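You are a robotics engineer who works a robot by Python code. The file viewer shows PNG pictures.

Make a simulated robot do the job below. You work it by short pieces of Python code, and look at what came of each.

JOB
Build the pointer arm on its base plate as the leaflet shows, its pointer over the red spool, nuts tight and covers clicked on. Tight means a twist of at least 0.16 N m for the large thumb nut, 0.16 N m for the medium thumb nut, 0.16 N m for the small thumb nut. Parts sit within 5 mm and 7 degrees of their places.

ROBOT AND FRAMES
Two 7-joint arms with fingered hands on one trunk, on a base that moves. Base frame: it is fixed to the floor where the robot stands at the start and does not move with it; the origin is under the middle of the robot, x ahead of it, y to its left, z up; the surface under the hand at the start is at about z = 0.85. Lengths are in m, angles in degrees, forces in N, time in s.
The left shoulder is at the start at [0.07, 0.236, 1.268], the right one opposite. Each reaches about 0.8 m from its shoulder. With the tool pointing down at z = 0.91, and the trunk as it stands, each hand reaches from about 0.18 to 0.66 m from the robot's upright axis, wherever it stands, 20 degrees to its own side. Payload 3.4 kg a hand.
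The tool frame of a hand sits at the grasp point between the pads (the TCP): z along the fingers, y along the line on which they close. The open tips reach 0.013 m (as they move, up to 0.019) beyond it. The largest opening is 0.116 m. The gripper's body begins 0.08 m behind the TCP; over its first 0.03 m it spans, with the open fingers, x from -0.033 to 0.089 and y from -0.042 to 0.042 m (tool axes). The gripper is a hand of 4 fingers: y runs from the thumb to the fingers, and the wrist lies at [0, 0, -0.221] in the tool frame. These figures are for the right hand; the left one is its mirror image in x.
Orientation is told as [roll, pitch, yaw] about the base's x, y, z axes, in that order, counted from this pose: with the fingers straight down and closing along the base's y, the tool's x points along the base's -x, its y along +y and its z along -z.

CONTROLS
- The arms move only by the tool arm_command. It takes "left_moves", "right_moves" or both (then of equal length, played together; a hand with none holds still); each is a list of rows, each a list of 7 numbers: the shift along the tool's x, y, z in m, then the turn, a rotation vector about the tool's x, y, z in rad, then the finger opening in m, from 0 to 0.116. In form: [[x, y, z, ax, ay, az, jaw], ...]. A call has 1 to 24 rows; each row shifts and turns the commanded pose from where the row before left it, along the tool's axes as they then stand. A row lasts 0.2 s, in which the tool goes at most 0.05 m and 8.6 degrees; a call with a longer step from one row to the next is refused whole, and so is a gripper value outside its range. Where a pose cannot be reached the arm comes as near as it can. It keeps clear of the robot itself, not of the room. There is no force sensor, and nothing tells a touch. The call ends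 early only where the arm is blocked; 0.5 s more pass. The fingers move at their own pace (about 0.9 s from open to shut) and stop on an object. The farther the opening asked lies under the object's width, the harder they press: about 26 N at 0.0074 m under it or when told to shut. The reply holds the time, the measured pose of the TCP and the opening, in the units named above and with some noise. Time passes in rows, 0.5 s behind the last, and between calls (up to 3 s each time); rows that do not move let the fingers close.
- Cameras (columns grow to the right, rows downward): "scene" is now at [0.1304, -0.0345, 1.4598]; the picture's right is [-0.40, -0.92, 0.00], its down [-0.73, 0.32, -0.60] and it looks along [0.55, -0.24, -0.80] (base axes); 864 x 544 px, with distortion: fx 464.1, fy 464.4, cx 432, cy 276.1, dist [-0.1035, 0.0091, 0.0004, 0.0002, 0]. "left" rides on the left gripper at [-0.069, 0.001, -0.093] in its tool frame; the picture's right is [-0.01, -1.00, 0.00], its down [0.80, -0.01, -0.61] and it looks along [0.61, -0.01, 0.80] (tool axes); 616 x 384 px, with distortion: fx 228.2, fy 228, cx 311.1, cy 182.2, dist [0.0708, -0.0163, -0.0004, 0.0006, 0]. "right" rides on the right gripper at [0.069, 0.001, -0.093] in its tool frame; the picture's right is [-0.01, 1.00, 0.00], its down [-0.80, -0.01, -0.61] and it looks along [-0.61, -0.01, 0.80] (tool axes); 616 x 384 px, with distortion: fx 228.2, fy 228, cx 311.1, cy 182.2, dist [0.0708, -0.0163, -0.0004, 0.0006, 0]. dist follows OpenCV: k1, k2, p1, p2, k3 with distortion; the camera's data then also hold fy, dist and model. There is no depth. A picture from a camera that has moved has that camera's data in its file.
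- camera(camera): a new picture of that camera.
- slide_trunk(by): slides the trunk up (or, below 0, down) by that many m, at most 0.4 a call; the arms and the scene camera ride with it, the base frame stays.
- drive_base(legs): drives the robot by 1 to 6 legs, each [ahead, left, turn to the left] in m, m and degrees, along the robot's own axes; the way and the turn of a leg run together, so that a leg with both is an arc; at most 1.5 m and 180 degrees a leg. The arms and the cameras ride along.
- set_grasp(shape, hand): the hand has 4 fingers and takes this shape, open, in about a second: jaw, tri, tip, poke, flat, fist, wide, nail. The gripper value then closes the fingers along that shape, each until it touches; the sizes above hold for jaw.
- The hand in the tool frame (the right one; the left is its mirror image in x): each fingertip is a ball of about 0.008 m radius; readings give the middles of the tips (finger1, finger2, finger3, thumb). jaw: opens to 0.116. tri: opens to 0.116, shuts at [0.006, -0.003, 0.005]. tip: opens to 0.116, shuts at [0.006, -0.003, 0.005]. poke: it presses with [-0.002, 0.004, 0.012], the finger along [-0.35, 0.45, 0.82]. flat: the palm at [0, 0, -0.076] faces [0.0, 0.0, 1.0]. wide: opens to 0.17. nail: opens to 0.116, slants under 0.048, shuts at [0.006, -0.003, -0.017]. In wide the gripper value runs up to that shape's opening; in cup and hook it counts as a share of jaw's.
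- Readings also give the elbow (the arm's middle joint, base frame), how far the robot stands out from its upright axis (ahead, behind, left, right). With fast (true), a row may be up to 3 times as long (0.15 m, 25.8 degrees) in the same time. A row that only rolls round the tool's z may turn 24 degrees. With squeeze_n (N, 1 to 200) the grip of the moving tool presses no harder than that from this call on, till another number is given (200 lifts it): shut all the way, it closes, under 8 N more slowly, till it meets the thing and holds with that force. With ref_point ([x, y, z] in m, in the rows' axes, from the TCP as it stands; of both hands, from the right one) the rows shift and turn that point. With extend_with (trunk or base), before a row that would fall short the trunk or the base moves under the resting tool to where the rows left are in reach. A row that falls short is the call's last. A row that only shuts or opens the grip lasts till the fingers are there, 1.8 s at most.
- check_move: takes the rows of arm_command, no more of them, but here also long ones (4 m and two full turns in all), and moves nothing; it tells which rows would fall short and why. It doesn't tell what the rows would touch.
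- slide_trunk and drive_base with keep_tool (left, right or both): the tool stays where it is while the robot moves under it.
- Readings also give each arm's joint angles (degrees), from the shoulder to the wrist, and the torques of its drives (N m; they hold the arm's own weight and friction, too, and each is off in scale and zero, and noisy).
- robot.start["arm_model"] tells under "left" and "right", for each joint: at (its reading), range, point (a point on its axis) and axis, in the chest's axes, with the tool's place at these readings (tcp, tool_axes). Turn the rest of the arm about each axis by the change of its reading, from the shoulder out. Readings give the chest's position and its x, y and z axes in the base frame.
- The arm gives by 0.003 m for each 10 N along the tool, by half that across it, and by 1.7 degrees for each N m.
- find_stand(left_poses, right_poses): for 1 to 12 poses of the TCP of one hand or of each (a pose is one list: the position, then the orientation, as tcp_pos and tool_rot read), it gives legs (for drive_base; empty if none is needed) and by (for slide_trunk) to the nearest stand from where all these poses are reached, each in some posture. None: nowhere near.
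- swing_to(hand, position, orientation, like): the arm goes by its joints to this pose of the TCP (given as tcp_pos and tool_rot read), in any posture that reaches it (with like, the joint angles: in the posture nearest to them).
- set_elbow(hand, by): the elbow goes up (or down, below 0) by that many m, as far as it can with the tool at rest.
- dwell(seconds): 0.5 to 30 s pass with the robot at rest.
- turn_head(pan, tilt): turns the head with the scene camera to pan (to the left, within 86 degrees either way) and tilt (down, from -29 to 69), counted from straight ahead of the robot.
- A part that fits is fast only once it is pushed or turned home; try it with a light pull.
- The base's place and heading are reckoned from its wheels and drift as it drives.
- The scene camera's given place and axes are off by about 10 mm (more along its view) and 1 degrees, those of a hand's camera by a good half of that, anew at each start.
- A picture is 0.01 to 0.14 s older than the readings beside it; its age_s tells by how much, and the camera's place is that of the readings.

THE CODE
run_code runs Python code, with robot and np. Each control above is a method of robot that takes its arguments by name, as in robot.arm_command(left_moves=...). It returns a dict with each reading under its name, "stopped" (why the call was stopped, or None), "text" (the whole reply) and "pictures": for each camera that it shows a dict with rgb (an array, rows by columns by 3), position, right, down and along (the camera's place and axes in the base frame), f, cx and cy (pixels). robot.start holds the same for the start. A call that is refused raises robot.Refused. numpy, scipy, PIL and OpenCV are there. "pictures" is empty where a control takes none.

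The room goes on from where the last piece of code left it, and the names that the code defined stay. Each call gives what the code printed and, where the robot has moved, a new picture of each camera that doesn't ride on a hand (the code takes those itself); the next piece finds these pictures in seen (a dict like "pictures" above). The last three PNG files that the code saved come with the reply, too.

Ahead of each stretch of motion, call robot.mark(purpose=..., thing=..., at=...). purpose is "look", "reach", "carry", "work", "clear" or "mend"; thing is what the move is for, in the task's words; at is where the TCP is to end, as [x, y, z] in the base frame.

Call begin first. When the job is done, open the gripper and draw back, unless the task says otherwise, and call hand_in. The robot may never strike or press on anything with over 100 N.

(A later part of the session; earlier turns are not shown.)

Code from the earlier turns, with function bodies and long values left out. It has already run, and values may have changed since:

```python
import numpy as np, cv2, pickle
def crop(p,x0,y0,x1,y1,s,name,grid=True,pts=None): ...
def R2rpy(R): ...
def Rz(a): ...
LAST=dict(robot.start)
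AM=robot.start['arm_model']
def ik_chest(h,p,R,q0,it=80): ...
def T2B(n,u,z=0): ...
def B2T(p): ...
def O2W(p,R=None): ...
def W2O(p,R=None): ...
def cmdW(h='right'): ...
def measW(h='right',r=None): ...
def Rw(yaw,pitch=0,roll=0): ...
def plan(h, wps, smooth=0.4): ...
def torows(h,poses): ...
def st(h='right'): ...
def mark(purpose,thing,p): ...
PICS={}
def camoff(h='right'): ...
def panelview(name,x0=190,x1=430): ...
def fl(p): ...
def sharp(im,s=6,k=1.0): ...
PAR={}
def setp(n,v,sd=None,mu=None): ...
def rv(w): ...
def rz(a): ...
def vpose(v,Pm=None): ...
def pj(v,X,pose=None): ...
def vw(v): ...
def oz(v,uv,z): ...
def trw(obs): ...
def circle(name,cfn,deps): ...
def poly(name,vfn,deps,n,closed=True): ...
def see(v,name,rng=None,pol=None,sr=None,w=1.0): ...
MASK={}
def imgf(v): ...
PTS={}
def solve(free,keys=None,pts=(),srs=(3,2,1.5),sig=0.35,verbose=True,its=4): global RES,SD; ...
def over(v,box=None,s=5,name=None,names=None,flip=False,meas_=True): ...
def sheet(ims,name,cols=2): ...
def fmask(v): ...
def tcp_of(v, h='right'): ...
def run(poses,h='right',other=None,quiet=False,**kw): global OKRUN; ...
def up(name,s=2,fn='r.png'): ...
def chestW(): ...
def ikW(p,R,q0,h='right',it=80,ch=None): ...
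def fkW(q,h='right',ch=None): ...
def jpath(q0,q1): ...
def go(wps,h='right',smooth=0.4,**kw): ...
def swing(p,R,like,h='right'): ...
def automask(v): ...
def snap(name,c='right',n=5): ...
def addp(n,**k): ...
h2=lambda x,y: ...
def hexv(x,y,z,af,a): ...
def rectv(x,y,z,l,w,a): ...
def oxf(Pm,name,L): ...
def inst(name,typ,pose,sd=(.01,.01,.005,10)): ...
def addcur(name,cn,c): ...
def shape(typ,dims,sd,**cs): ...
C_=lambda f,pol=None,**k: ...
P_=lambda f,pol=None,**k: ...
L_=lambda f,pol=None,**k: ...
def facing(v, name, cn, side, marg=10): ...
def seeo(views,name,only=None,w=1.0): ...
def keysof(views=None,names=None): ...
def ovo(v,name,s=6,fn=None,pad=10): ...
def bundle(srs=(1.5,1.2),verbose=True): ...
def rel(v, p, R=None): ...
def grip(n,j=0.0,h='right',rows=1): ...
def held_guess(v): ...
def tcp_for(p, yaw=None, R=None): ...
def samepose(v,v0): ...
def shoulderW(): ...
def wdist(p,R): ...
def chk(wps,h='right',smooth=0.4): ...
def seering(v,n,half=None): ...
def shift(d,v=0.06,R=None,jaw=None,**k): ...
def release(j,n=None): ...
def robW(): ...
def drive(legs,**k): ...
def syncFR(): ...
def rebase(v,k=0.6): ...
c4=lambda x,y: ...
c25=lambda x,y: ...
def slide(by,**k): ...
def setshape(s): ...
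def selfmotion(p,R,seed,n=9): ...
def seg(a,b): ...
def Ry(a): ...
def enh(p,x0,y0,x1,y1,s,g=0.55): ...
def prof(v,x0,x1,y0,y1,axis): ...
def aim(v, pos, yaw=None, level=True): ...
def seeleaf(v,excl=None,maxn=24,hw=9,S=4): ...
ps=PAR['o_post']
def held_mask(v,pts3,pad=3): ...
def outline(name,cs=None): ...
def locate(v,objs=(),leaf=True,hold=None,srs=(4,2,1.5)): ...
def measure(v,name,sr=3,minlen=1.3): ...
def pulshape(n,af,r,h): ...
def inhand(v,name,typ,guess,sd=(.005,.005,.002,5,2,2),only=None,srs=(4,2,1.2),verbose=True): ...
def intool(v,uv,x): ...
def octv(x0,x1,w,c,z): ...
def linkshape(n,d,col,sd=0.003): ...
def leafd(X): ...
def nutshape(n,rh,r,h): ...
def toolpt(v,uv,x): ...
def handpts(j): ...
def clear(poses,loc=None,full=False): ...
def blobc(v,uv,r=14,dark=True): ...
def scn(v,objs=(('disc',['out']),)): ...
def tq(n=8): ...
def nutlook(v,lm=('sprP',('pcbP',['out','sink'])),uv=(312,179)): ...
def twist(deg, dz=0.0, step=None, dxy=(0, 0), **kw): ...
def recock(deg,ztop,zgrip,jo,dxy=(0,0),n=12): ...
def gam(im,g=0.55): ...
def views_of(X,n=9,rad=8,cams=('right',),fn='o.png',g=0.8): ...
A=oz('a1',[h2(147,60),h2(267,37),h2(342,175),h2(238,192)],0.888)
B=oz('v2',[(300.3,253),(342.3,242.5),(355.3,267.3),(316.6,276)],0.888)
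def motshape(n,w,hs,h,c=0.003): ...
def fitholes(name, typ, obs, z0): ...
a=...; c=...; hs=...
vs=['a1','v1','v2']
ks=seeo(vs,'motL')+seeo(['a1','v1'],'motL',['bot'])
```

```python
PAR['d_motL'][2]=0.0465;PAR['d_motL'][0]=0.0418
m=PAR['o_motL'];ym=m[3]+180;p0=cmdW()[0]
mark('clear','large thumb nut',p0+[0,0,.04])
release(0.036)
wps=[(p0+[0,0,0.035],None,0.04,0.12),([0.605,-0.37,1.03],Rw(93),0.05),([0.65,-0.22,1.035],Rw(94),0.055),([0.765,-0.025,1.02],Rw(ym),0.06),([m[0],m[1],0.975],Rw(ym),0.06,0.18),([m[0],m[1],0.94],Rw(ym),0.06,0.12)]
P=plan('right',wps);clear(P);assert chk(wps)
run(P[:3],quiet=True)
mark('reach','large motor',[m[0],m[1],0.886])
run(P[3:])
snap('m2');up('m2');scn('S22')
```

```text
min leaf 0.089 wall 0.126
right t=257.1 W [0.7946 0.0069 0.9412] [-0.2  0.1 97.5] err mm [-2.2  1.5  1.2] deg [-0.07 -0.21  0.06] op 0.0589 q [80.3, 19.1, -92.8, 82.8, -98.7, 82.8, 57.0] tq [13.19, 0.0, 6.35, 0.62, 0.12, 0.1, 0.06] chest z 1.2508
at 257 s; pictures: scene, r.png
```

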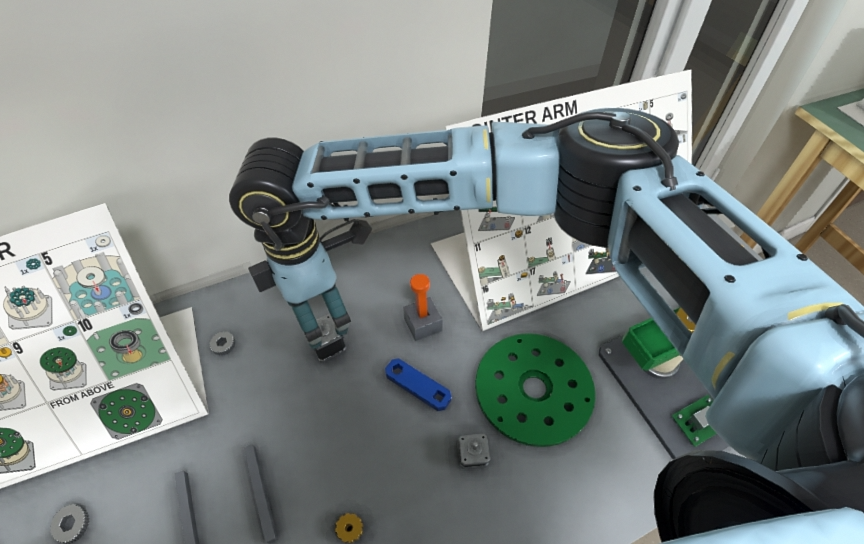

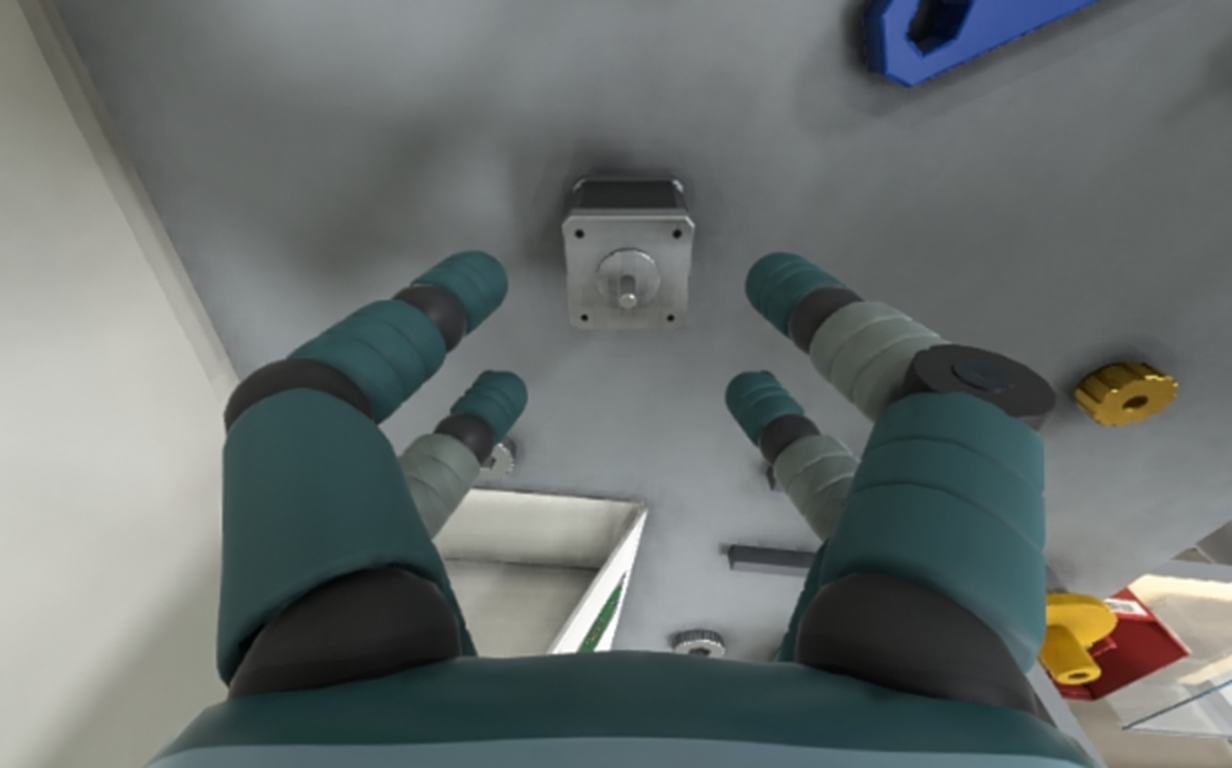

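```python
locate('m2',['motL'],leaf=False)
t,R=tcp_of('m2');print(t,R2rpy(R))
gp=np.array([m[0],m[1],0.887]);p,R=rel('m2',gp,Rw(ym));print(p-cmdW()[0])
go([(p,R,0.054,0.1)],smooth=0.3)
grip(22)
snap('m3');up('m3')
```

```text
m2 leaf pts 0 corr [-0.1 -0.5  0.  -0.2  0.3  0.1] sd [0.18 0.18 0.24 1.1  1.11 1.02] res {'motL.top': 0.36, 'motL.h0': 0.04, 'motL.h1': 0.06, 'motL.h2': 0.18, 'motL.h3': 0.19}
[0.7966 0.0064 0.9404] [-0.2053  0.1808 97.6306]
[ 0.0002 -0.0009 -0.0534]
right t=258.5 W [0.7956 0.0046 0.8862] [-0.2 -0.2 97.4] err mm [-1.4 -0.  -0.4] deg [ 0.07 -0.4   0.13] op 0.054 q [75.2, 17.3, -95.5, 77.8, -102.1, 77.1, 55.1] tq [12.34, -0.3, 5.78, 0.86, 0.03, 0.01, 0.1] chest z 1.2508
right t=260.4 W [0.7951 0.0044 0.8857] [ 0.  -0.3 97.5] err mm [-1.9 -0.2 -0.9] deg [ 0.15 -0.19  0.23] op 0.0352 q [75.1, 17.4, -95.5, 77.9, -102.0, 77.1, 55.1] tq [13.08, -0.34, 6.14, 1.01, 0.21, 0.32, 0.12] chest z 1.2508
 tips [[0.0193, 0.0263, 0.0041], [-0.0193, 0.0254, 0.0037], [-0.0189, -0.0233, 0.0037], [0.0204, -0.0242, 0.0038]]
at 260 s; pictures: scene, r.png
```

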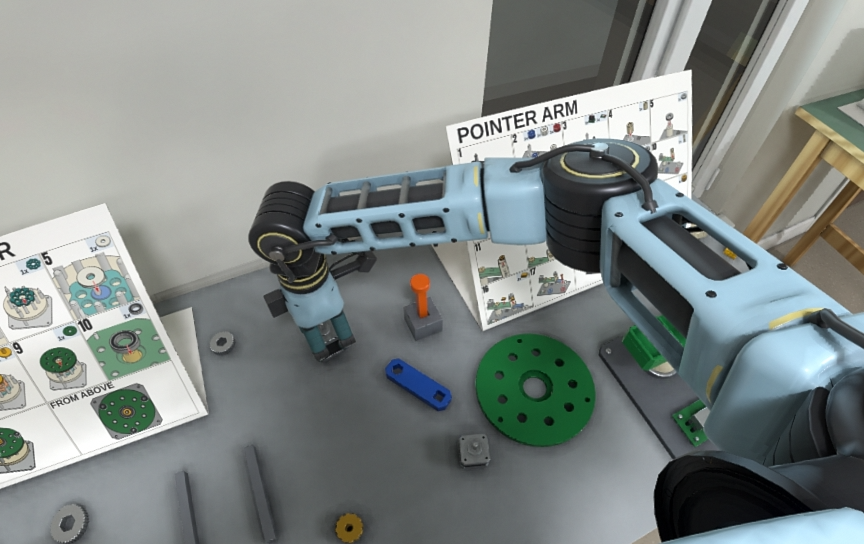

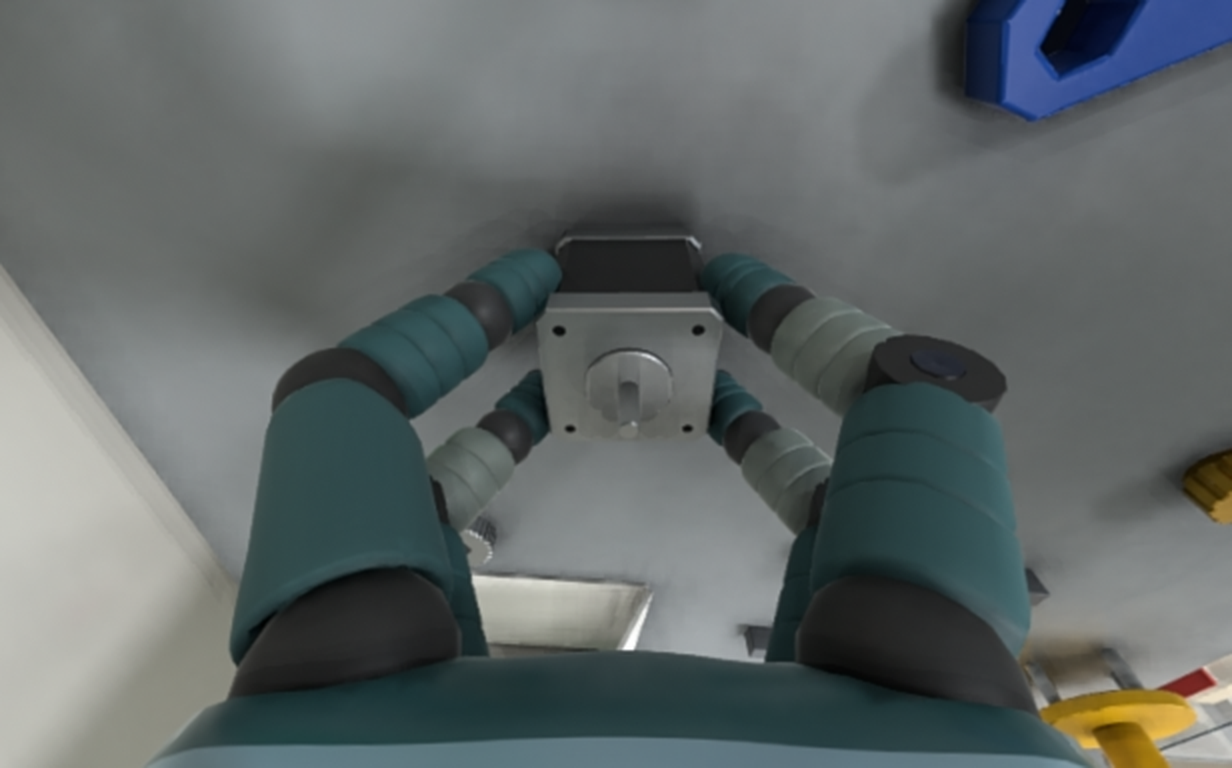

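```python
inhand('m3','H','motL',list(PAR['o_motL']),only=['top','h0','h1','h2','h3'])
pk=oxf(PAR,'armP',np.array([[PAR['d_arm'][11],0,0]]))[0];ya=PAR['o_armP'][3];print(pk,ya)
pT=np.array([pk[0],pk[1],1.018]);p0=cmdW()[0]
wps=[(p0+[0,0,.06],None,None,0.15),([0.76,-0.03,1.025],Rw(95)),([0.645,-0.2,1.035],Rw(92)),([0.59,-0.34,1.03],Rw(ya+180)),(pT,None,None,0.1)]
clear(plan('right',wps));mark('carry','large motor',[pk[0],pk[1],0.994])
go(wps)
snap('m4');up('m4');scn('S23')
```

```text
in hand m3 tool xyz mm [  0.56   0.15 -11.17] world [  0.7971   0.0066   0.8945 -82.0796  -0.433    0.2475] sd [0.     0.0001 0.0002 0.1544 0.1936 0.2735] res 0.07
[ 0.5732 -0.3646  0.956 ] -91.37495075193175
min leaf 0.095 wall 0.137
right t=265.1 W [ 0.5724 -0.3632  1.0162] [-0.2 -0.1 89. ] err mm [-0.8  1.4 -1.8] deg [ 0.1  -0.2   0.38] op 0.035 q [82.3, 115.9, -86.2, 137.8, -90.1, 85.1, 23.1] tq [2.77, 0.55, 6.38, -0.11, 0.09, 0.14, 0.11] chest z 1.2478
at 265 s; pictures: scene, r.png
```

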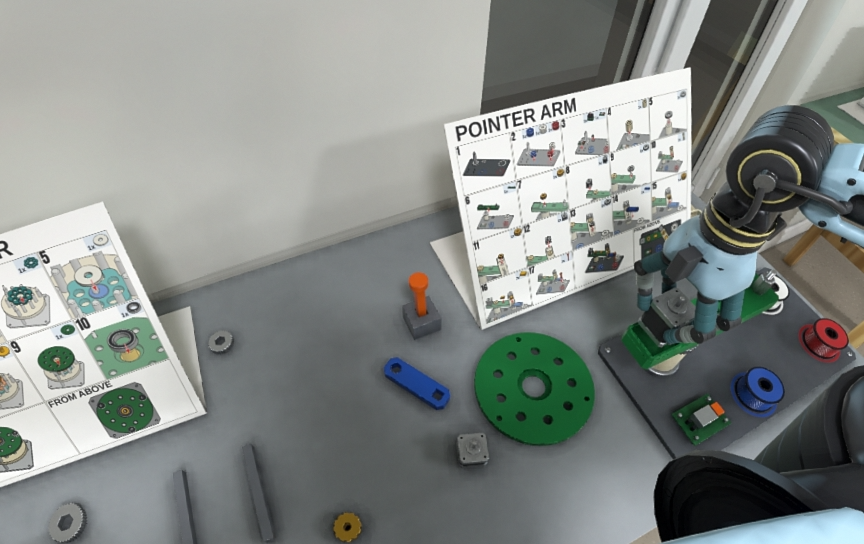

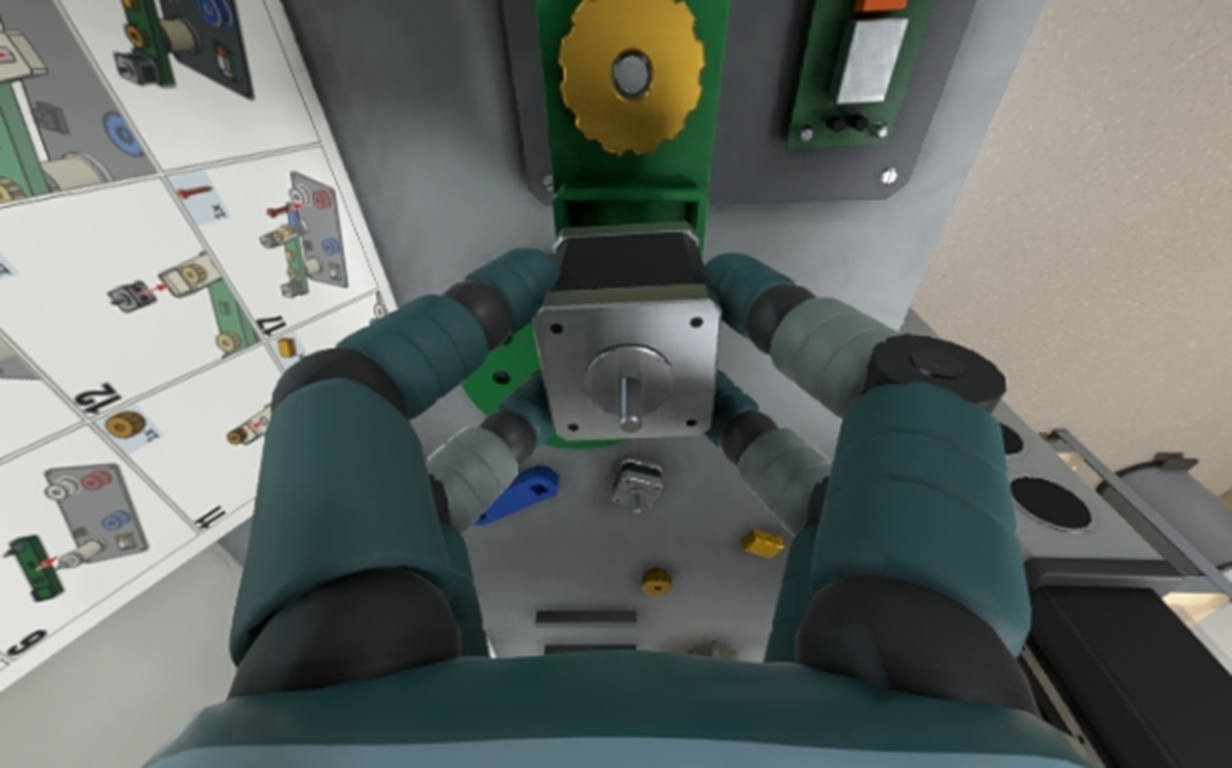

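```python
g=held_guess('m4');g[3]+=3
inhand('m4','H','motL',g,only=['top','h0','h1','h2','h3'],srs=(4,2,1.2))
locate('m4',[('pcbP',['out','sink'])],hold=4)
automask('m4');inhand('m4','H','motL',held_guess('m4'),only=['top','h0','h1','h2','h3'])
inst('nutLP','nutL',[ps[0],ps[1],0.9703,0],(.001,.001,.002,.01));ks=seeo('m4','nutLP',['hole','out','outn']);solve(['o_nutLP'],keys=ks)
mk=held_mask('m4',outline('H'),4);mk|=held_mask('m4',outline('nutLP'),4);base=MASK['m4'].copy();MASK['m4']=base|mk
ks=seeo('m4','armP',['pko','pki','top'])+seeo('n17','armP',['pko','pki'])+seeo('S21','armP',['top','bot','pko','pki'])
solve(['o_armP'],keys=ks,srs=(3,2))
pk=oxf(PAR,'armP',np.array([[PAR['d_arm'][11],0,0]]))[0];ya=PAR['o_armP'][3];print(pk,ya)
print('motor bottom',oxf(PAR,'H',np.array([[0,0,-0.0465]])))
sheet([over('m4',(255,0,375,230),5,None,['armP.pko','armP.pki','armP.top','nutLP.out','nutLP.hole','H.top','H.bot','H.h0','H.h1','H.h2','H.h3']),ovo('S23','H',8,pad=25)],'o.png')
```

```text
in hand m4 tool xyz mm [  1.8    0.21 -11.08] world [  0.5732  -0.3649   1.0266 -88.4823  -0.3044  -1.2363] sd [0.     0.0001 0.0002 0.1936 0.1801 0.3126] res 0.08
m4 leaf pts 24 corr [ 0.2 -0.6  1.  -0.5 -1.2 -1.1] sd [0.24 0.18 0.13 0.71 0.71 0.43] res {'pcbP.out': 0.97, 'pcbP.sink': 0.4, 'pt': 0.05}
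in hand m4 tool xyz mm [  1.79   0.2  -11.07] world [  0.5737  -0.3655   1.0276 -88.5715  -0.3203  -1.3526] sd [0.     0.0001 0.0002 0.1944 0.1801 0.3127] res 0.08
med|r| {'m4': 0.27}
o_nutLP [ 0.5723 -0.4219  0.9738 -0.    ] sd [0.0001 0.0001 0.0003 0.01  ]
med|r| {'S21': 0.26, 'm4': 1.0, 'n17': 0.35}
o_armP [  0.5721  -0.4205   0.9555 -91.2403   0.2264  -0.1249] sd [0.0001 0.     0.0001 0.0604 0.0706 0.2219]
[ 0.5734 -0.3646  0.9557] -91.24029106808915
motor bottom [[ 0.5748 -0.3658  0.9811]]
at 265 s; pictures: o.png
```

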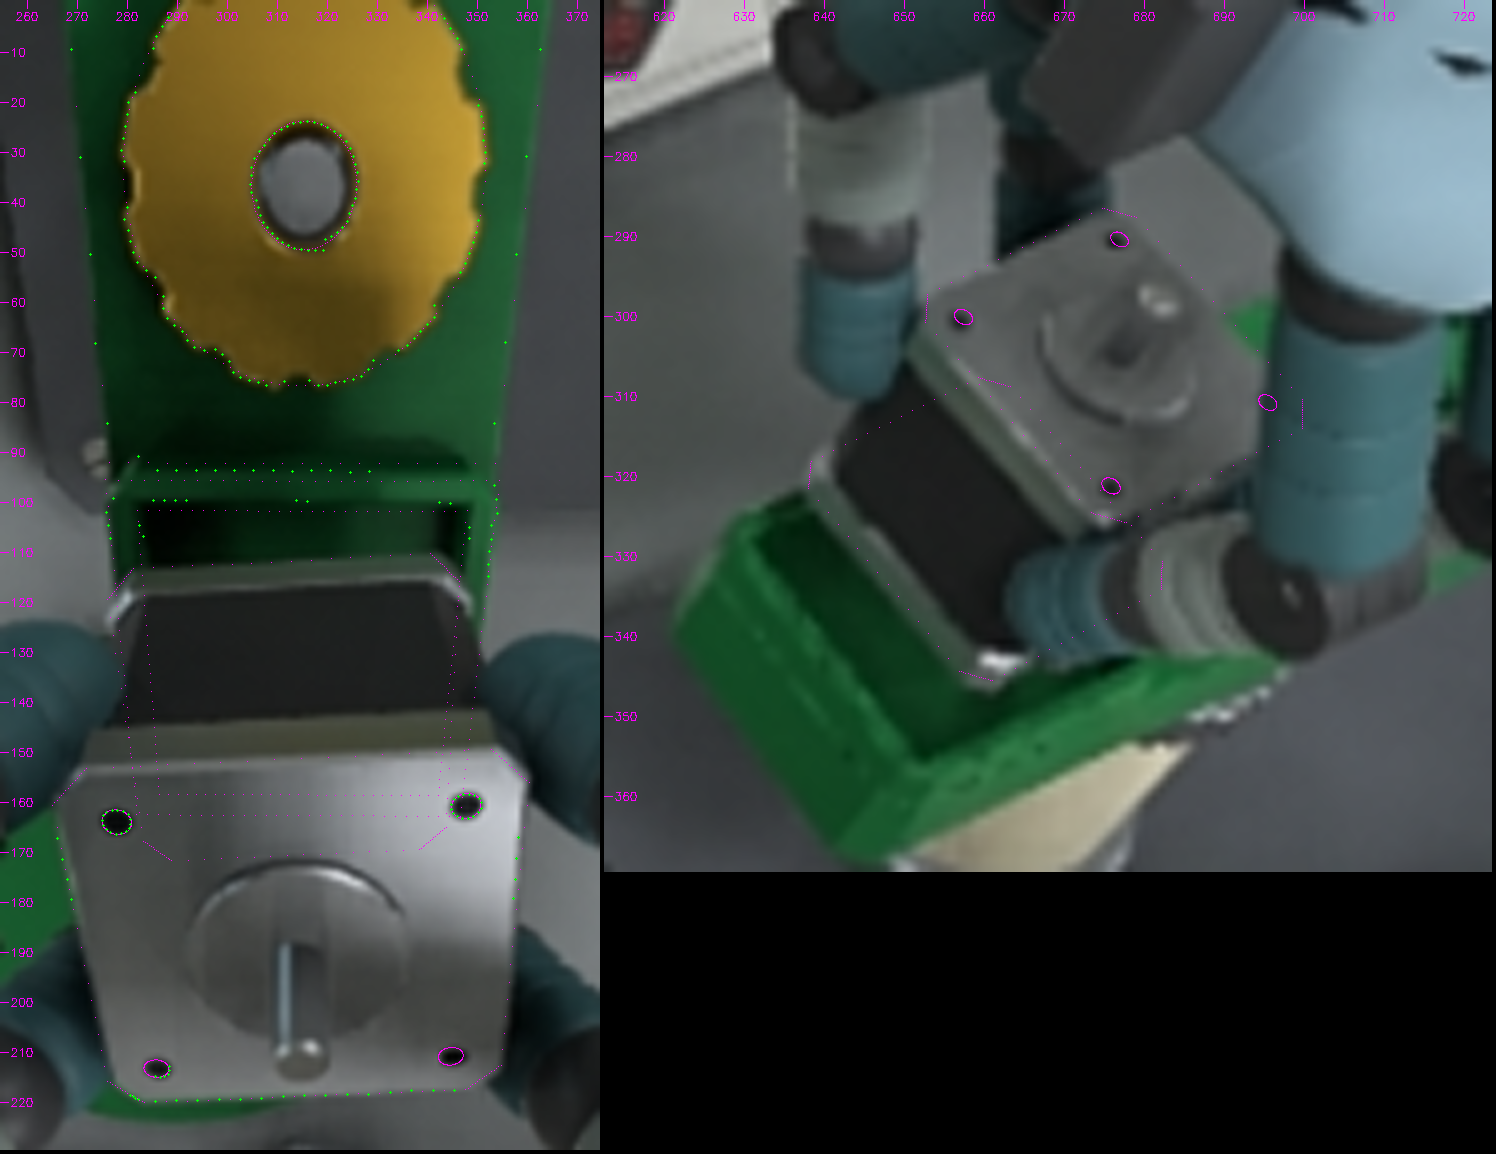

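```python
PAR['o_nutLP'][:]=[0.5722,-0.4211,0.9705,0];PAR['d_nutL'][1]=0.0188
ks=seeo('m4','armP',['pko','pki','top'])+seeo('m4','nutLP',['hole'])
lp=[n for n in PTS if n.startswith('Lm4_')]
for n in lp:PTS[n]['m4'][2]=0.25
solve(['v_m4'],keys=ks,pts=lp,srs=(4,3,2));print(PAR['v_m4']*1000,{k:np.median(x).round(2) for k,x in RES.items()})
MASK['m4']=base
inhand('m4','H','motL',held_guess('m4'),only=['top','topn','bot','h0','h1','h2','h3'],srs=(2,1.5,1.2))
print('motor bottom',oxf(PAR,'H',np.array([[0,0,-0.0465]])),pk)
over('m4',(255,70,375,230),7,'o.png',['armP.pko','armP.pki','armP.top','H.top','H.bot','H.h0','H.h1','H.h2','H.h3']);
```

```text
med|r| {'m4': 0.36}
[ 0.3058  0.4098  1.5797  0.2218 -0.2959 -2.2745] {('m4', 'armP.top'): np.float64(0.16), ('m4', 'armP.pko'): np.float64(-0.08), ('m4', 'armP.pki'): np.float64(-0.13), ('m4', 'pt'): np.float64(-0.83)}
in hand m4 tool xyz mm [  1.83   0.2  -11.08] world [  0.5736  -0.3645   1.0282 -88.629   -0.1437  -1.321 ] sd [0.     0.0001 0.0001 0.1206 0.0753 0.134 ] res 0.11
motor bottom [[ 0.5747 -0.3646  0.9817]] [ 0.5734 -0.3646  0.9557]
at 265 s; pictures: o.png
```

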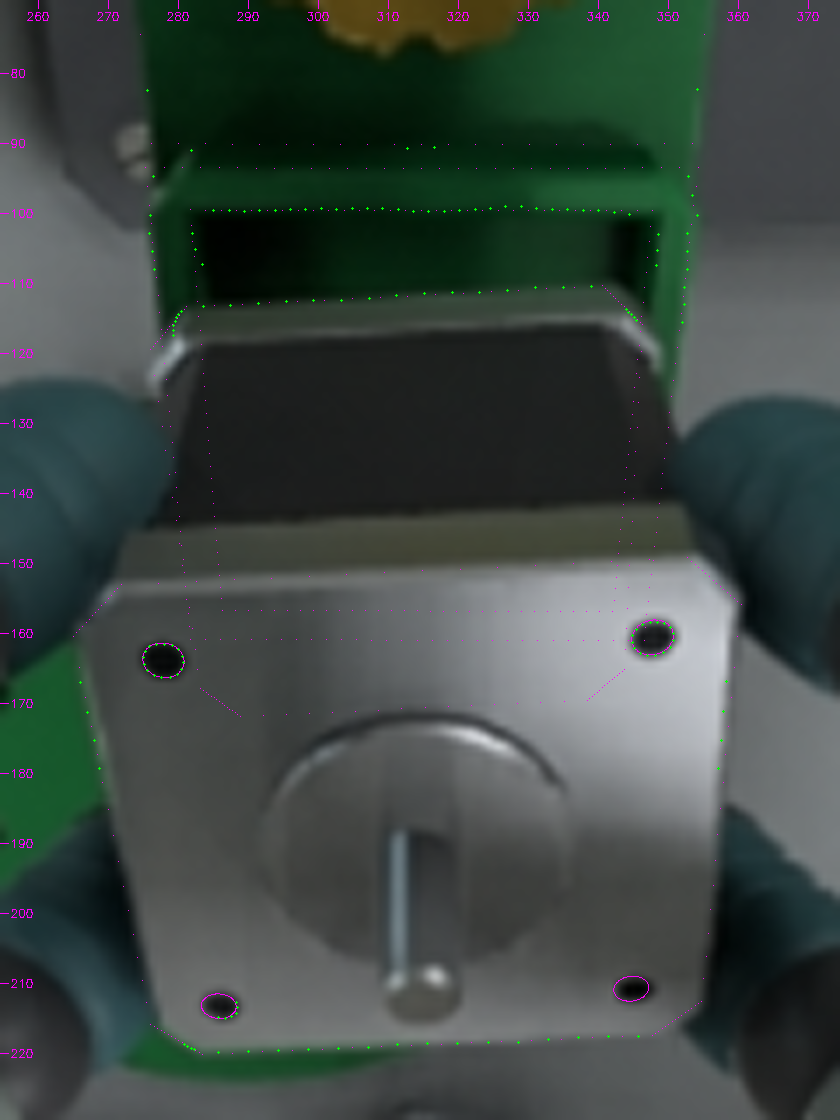

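```python
p,R=aim('m4',[pk[0],pk[1]-0.0003,1.0115],ya,level=True);print(p-cmdW()[0],R2rpy(R))
go([(p,R,None,0.04,6)],smooth=0.3)
def motlook(v,typ,arm,nut,h,lw=0.25):
    snap(v);automask(v);base=MASK[v].copy()
    inhand(v,'H',typ,held_guess(v),only=['top','topn','h0','h1','h2','h3'],srs=(3,2,1.2),verbose=False)
    ex=held_mask(v,outline('H'),3);MASK[v]=base|ex;lp=seeleaf(v,ex)
    for n in lp:PTS[n][v][2]=lw
    ks=seeo(v,nut,['hole']);MASK[v]=MASK[v]|(held_mask(v,outline(nut),3)&~held_mask(v,outline(nut,['hole']),5))
    ks+=seeo(v,arm,['pko','pki','top']);solve(['v_'+v],keys=ks,pts=lp,srs=(4,3,2),verbose=False);print('corr',(PAR['v_'+v]*1000).round(1),{k[1]:np.median(np.abs(x)).round(2) for k,x in RES.items()})
    MASK[v]=base;inhand(v,'H',typ,held_guess(v),only=['top','topn','h0','h1','h2','h3'],srs=(2,1.2))
    print('bottom',oxf(PAR,'H',np.array([[0,0,-h]]))[0])
motlook('m5','motL','armP','nutLP',0.0465);scn('S24');print(pk)
sheet([over('m5',(255,40,375,230),5,None,['armP.pko','armP.pki','armP.top','H.top','H.bot','H.h0','H.h1','H.h2','H.h3']),gam(ovo('S24','H',8,pad=25),.7)],'o.png')
```

```text
[-0.0005 -0.0004 -0.0167] [ 1.3221 -0.109  86.0113]
right t=266.6 W [ 0.5725 -0.3638  0.9991] [ 1.2  0.  86.4] err mm [-0.2  1.2 -2.2] deg [-0.12 -0.11  0.4 ] op 0.0349 q [80.1, 114.4, -88.4, 136.8, -92.1, 83.0, 26.2] tq [1.97, 1.01, 5.82, -0.45, 0.04, 0.08, 0.13] chest z 1.2479
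corr [-0.8  0.4  1.   0.7  1.4 -1.1] {'nutLP.hole': np.float64(0.4), 'armP.top': np.float64(0.38), 'armP.pko': np.float64(0.35), 'pt': np.float64(0.69)}
in hand m5 tool xyz mm [  2.05  -0.04 -11.22] world [  0.5727  -0.3652   1.0106 -90.8578   0.0983   0.5849] sd [0.0001 0.0001 0.0002 0.2035 0.1877 0.3469] res 0.13
bottom [ 0.5722 -0.3651  0.9641]
[ 0.5734 -0.3646  0.9557]
at 267 s; pictures: scene, o.png
```

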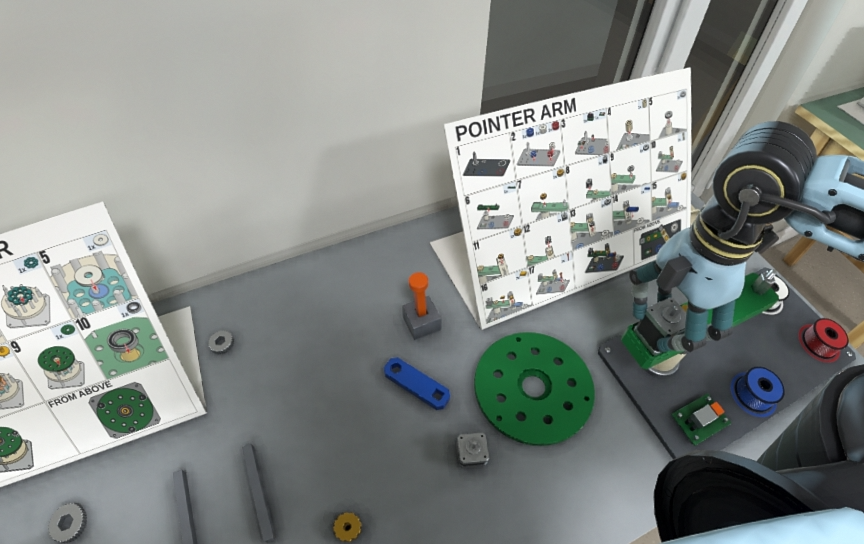

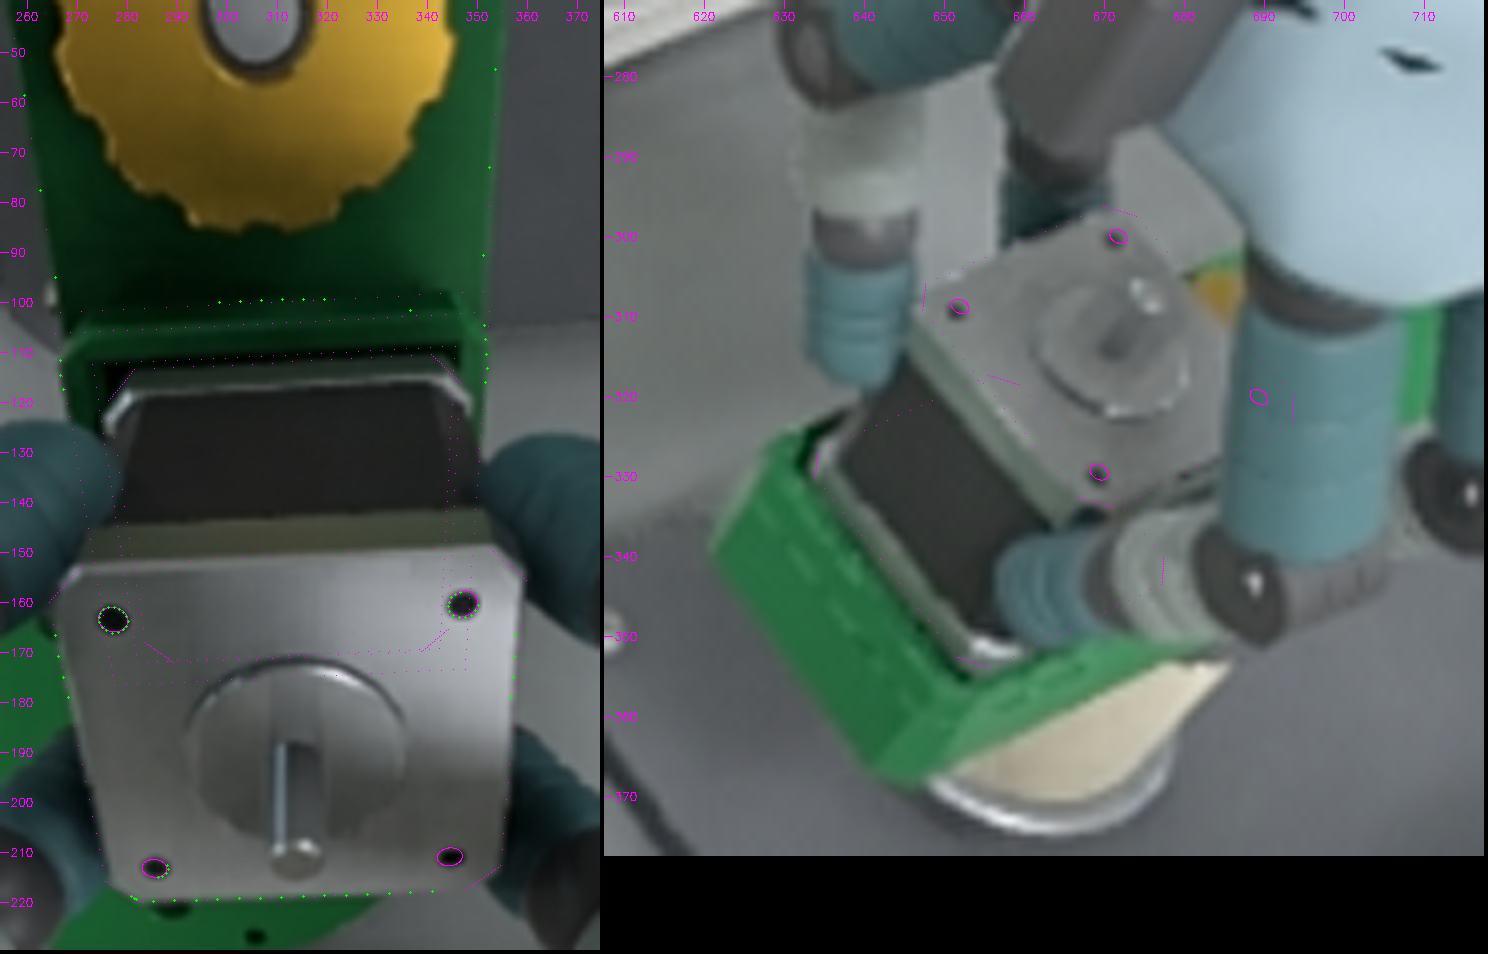

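```python
pc=cmdW()[0];d=np.array([0.0008,0.0003,0])
go([(pc+d+[0,0,-0.0005],None,None,0.01),(pc+d+[0,0,-0.0098],None,None,0.02)],smooth=0.2)
motlook('m6','motL','armP','nutLP',0.0465);scn('S24');print(pk)
sheet([over('m6',(255,40,375,230),5,None,['armP.pko','armP.pki','armP.top','H.top','H.bot','H.h0','H.h1','H.h2','H.h3']),gam(ovo('S24','H',8,pad=25),.7)],'o.png')
```

```text
right t=268.1 W [ 0.5718 -0.3626  0.9894] [ 0.9  0.1 86.3] err mm [-1.7  2.1 -2.1] deg [-0.24 -0.41  0.3 ] op 0.0353 q [79.3, 114.1, -89.5, 136.5, -93.4, 81.4, 26.4] tq [1.69, 1.68, 4.94, -0.1, 0.03, 0.1, 0.05] chest z 1.248
corr [ 0.1  1.2 -0.   1.   1.  -1.4] {'nutLP.hole': np.float64(0.51), 'armP.top': np.float64(0.55), 'armP.pko': np.float64(0.37), 'pt': np.float64(0.32)}
in hand m6 tool xyz mm [  1.66   0.16 -11.37] world [  0.5732  -0.3651   1.0028 -90.1999  -0.3037   0.3402] sd [0.     0.0001 0.0002 0.1759 0.189  0.299 ] res 0.13
bottom [ 0.5729 -0.3653  0.9563]
[ 0.5734 -0.3646  0.9557]
at 268 s; pictures: scene, o.png
```

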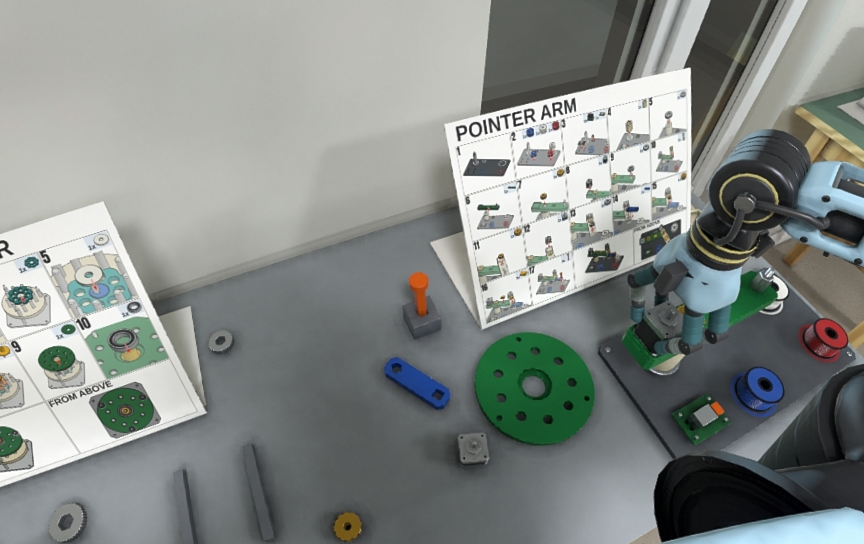

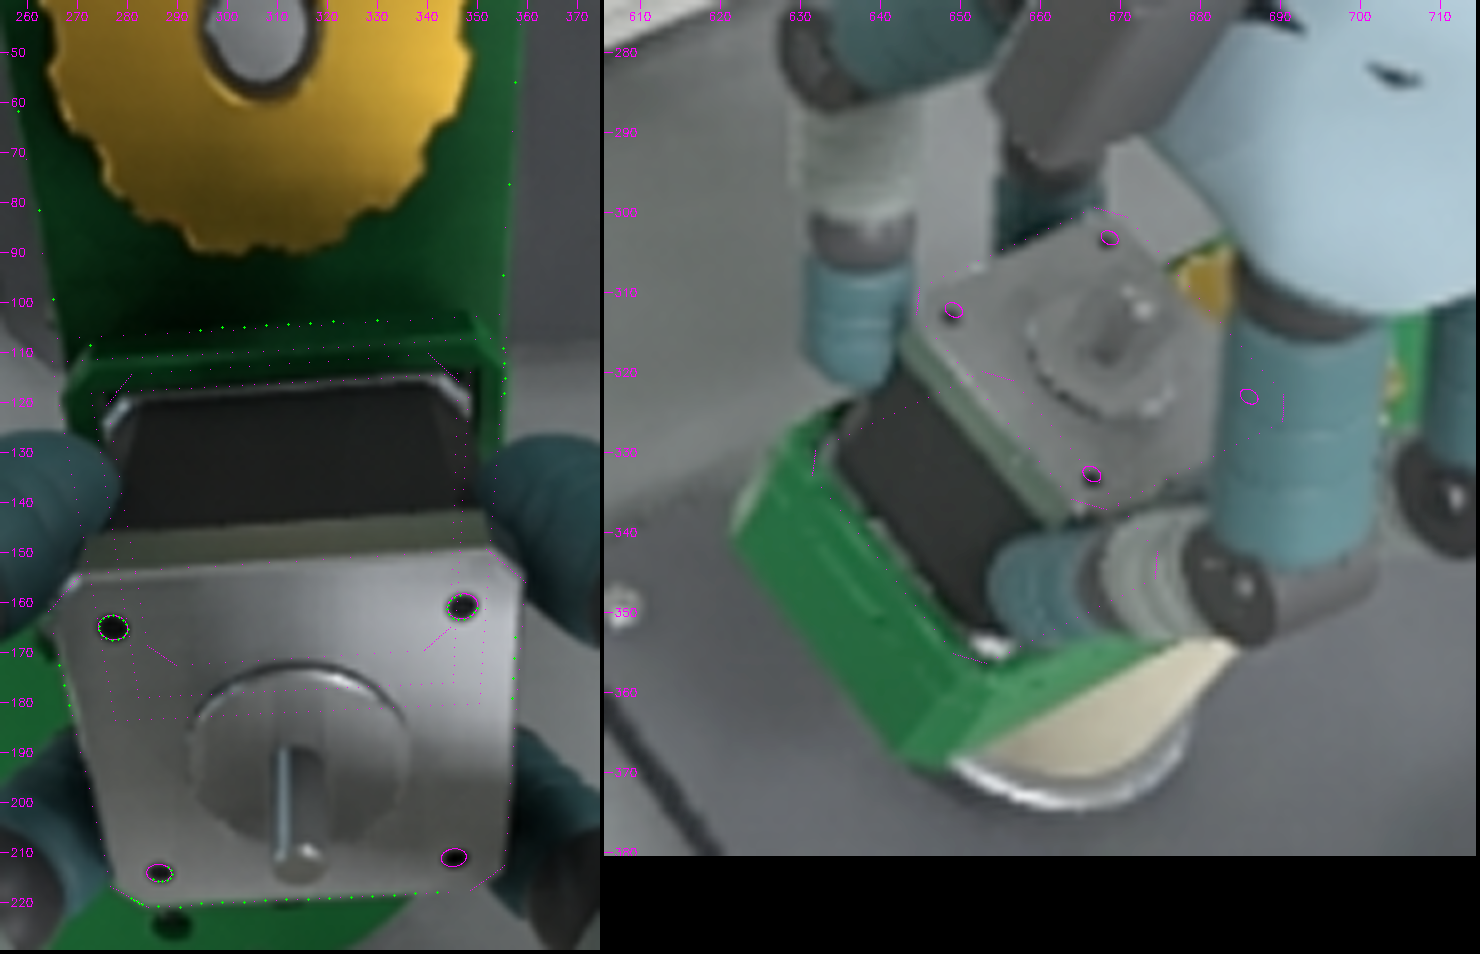

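```python
shift([0,0,-0.002],0.015)
snap('m7')
print([ (k,LAST[k]) for k in LAST if 'stand' in k or 'out' in k]);print(AM['right']['range'])
views_of([0.79,-0.67,0.865],9,25,cams=('right','scene'),fn='o.png')
views_of([0.68,0.385,0.86],6,10,cams=('right','scene','left'),fn='p.png')
```

```text
right t=269.2 W [ 0.5719 -0.3638  0.9907] [ 0.8  0.2 86.2] err mm [-1.6  0.9  1.2] deg [-0.34 -0.5   0.2 ] op 0.0353 q [79.1, 114.0, -89.5, 136.4, -93.6, 81.1, 26.6] tq [0.87, 1.49, 4.13, -0.52, -0.12, -0.05, -0.01] chest z 1.2477
[("right joints allow a turn about the tool's z of", [140.0, -190.0]), ('stands out', [0.435, 0.263, 0.571, 0.557])]
[[-66.0, 170.0], [-23.0, 147.0], [-147.0, 147.0], [2.0, 144.0], [-164.0, 164.0], [-115.0, 115.0], [-172.0, 172.0]]
[(0.225, 'n2'), (0.243, 'n1'), (0.308, 'A3'), (0.313, 'w6'), (0.449, 'n10'), (0.449, 'n13'), (0.449, 'n17'), (0.45, 'n7'), (0.473, 'S11'), (0.473, 'S15'), (0.473, 'S16'), (0.473, 'S17'), (0.473, 'S23'), (0.474, 'S10'), (0.474, 'S12'), (0.474, 'S13'), (0.474, 'S14'), (0.474, 'S18'), (0.474, 'S21'), (0.474, 'S22'), (0.474, 'S24'), (0.475, 'S19'), (0.475, 'S20'), (0.479, 'S5'), (0.491, 'S1'), (0.491, 'S2'), (0.491, 'S3'), (0.502, 'S4'), (0.523, 'S6'), (0.541, 'S0'), (0.547, 'S9'), (0.548, 'S8'), (0.549, 'S7'), (0.612, 'R1')]
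[(0.35, 'r0'), (0.362, 'S4'), (0.365, 'S10'), (0.365, 'S17'), (0.365, 'S23'), (0.365, 'S24'), (0.366, 'S11'), (0.366, 'S12'), (0.366, 'S13'), (0.366, 'S14'), (0.366, 'S15'), (0.366, 'S16'), (0.366, 'S18'), (0.366, 'S19'), (0.366, 'S22'), (0.367, 'S20'), (0.367, 'S21'), (0.371, 'S5'), (0.38, 'S3'), (0.382, 'S1'), (0.382, 'S2'), (0.448, 'S0'), (0.449, 'S9'), (0.45, 'S8'), (0.452, 'S7'), (0.461, 'L3'), (0.55, 'L1'), (0.651, 'v0'), (0.89, 'R0')]
at 269 s; pictures: scene, o.png, p.png
```

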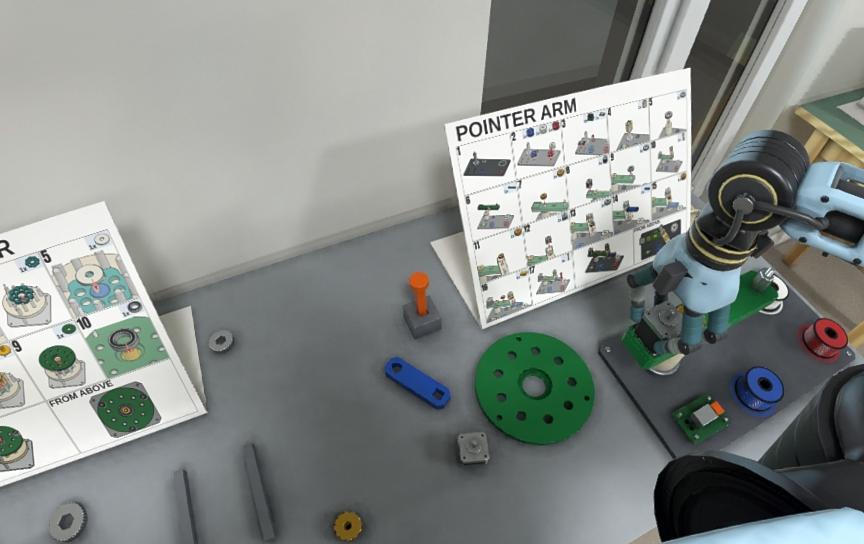

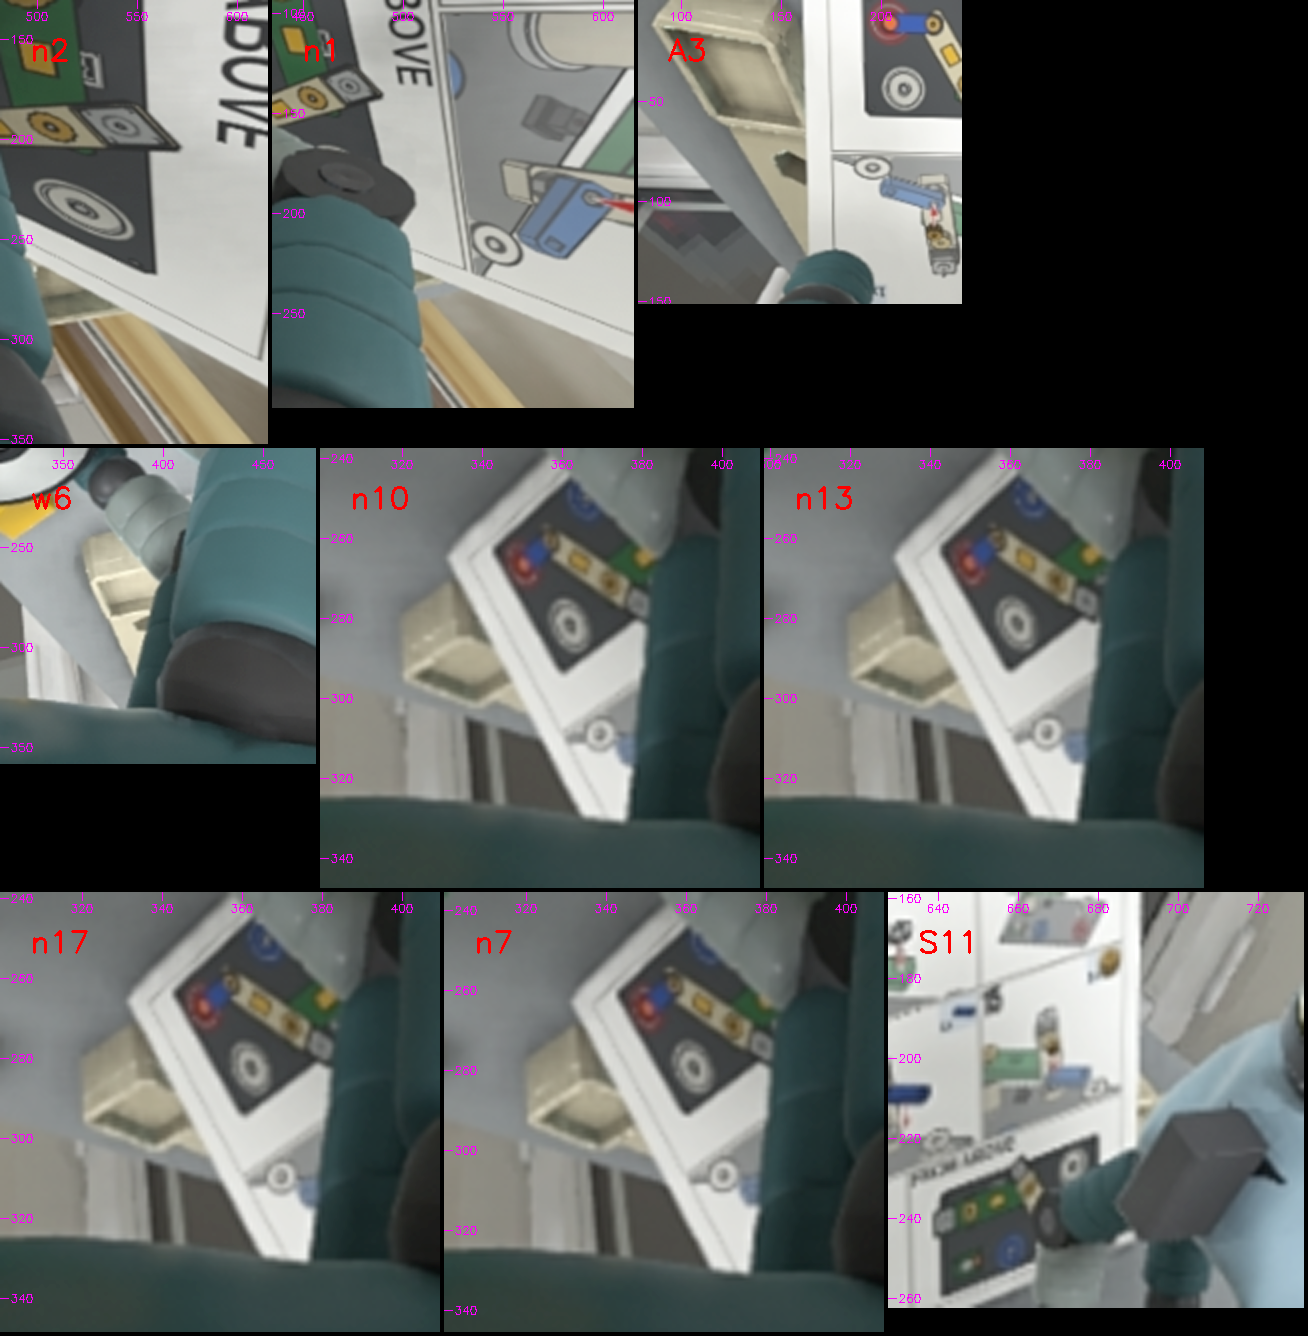

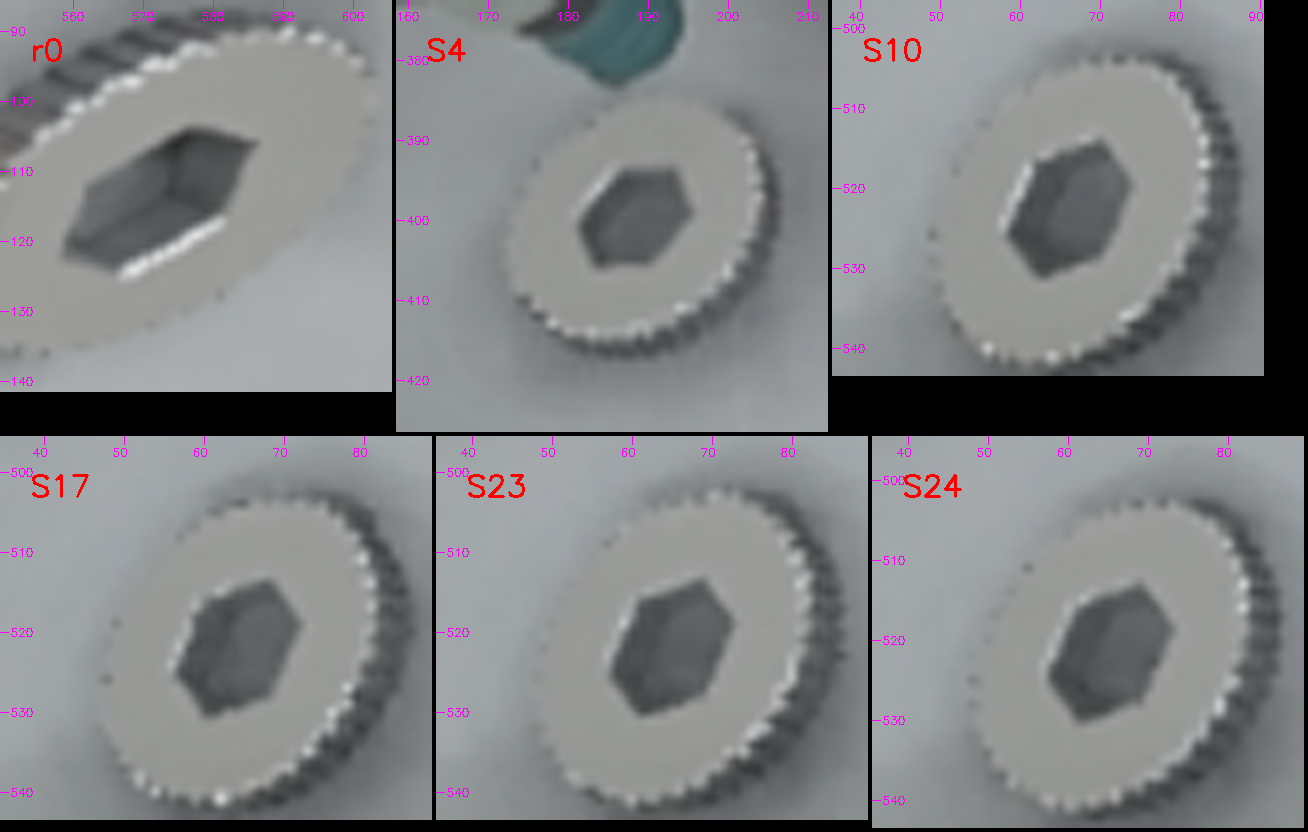

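```python
pulshape('pulM',0.019,0.0225,0.011)
c,e=trw([('S24',(65.2,521.8)),('S4',(188.5,399.5)),('r0',(572.5,114.3))]);print(c,e)
k=oz('S24',[(73.3,518.8),(57.6,524.7)],c[2]);a=np.degrees(np.arctan2(*(k[0]-k[1])[1::-1]));print(k,a,np.linalg.norm(k[0]-k[1]))
inst('pulM','pulM',[*c,a])
ks=seeo(['S24','S4','r0','S10'],'pulM',['hex']);solve(['o_pulM','d_pulM'],keys=ks,srs=(3,2))
sheet([ovo(v,'pulM',7) for v in ['S24','S4','r0']],'p.png',3)
sheet([crop(PICS['A3'],70,0,200,140,6,None),crop(PICS['w6'],340,220,420,330,7,None),crop(PICS['n17'],305,255,375,320,9,None),crop(PICS['S14'],675,195,745,265,9,None)],'o.png',2)
```

```text
[0.6814 0.3831 0.8579] [array([ 0.3, -0.8]), array([-0.5,  0.4]), array([ 0.2, -0.4])]
[[0.6806 0.3728 0.8579]
 [0.6803 0.3936 0.8579]] -89.24510695031034 0.020829152721043624
med|r| {'S10': 0.16, 'S24': 0.36, 'S4': 0.35, 'r0': 0.24}
o_pulM [  0.6818   0.3838   0.8577 -90.0006] sd [0.0001 0.0002 0.0002 1.4113]
d_pulM [0.0184 0.0225 0.011 ] sd [0.0001 0.002  0.002 ]
at 269 s; pictures: p.png, o.png
```

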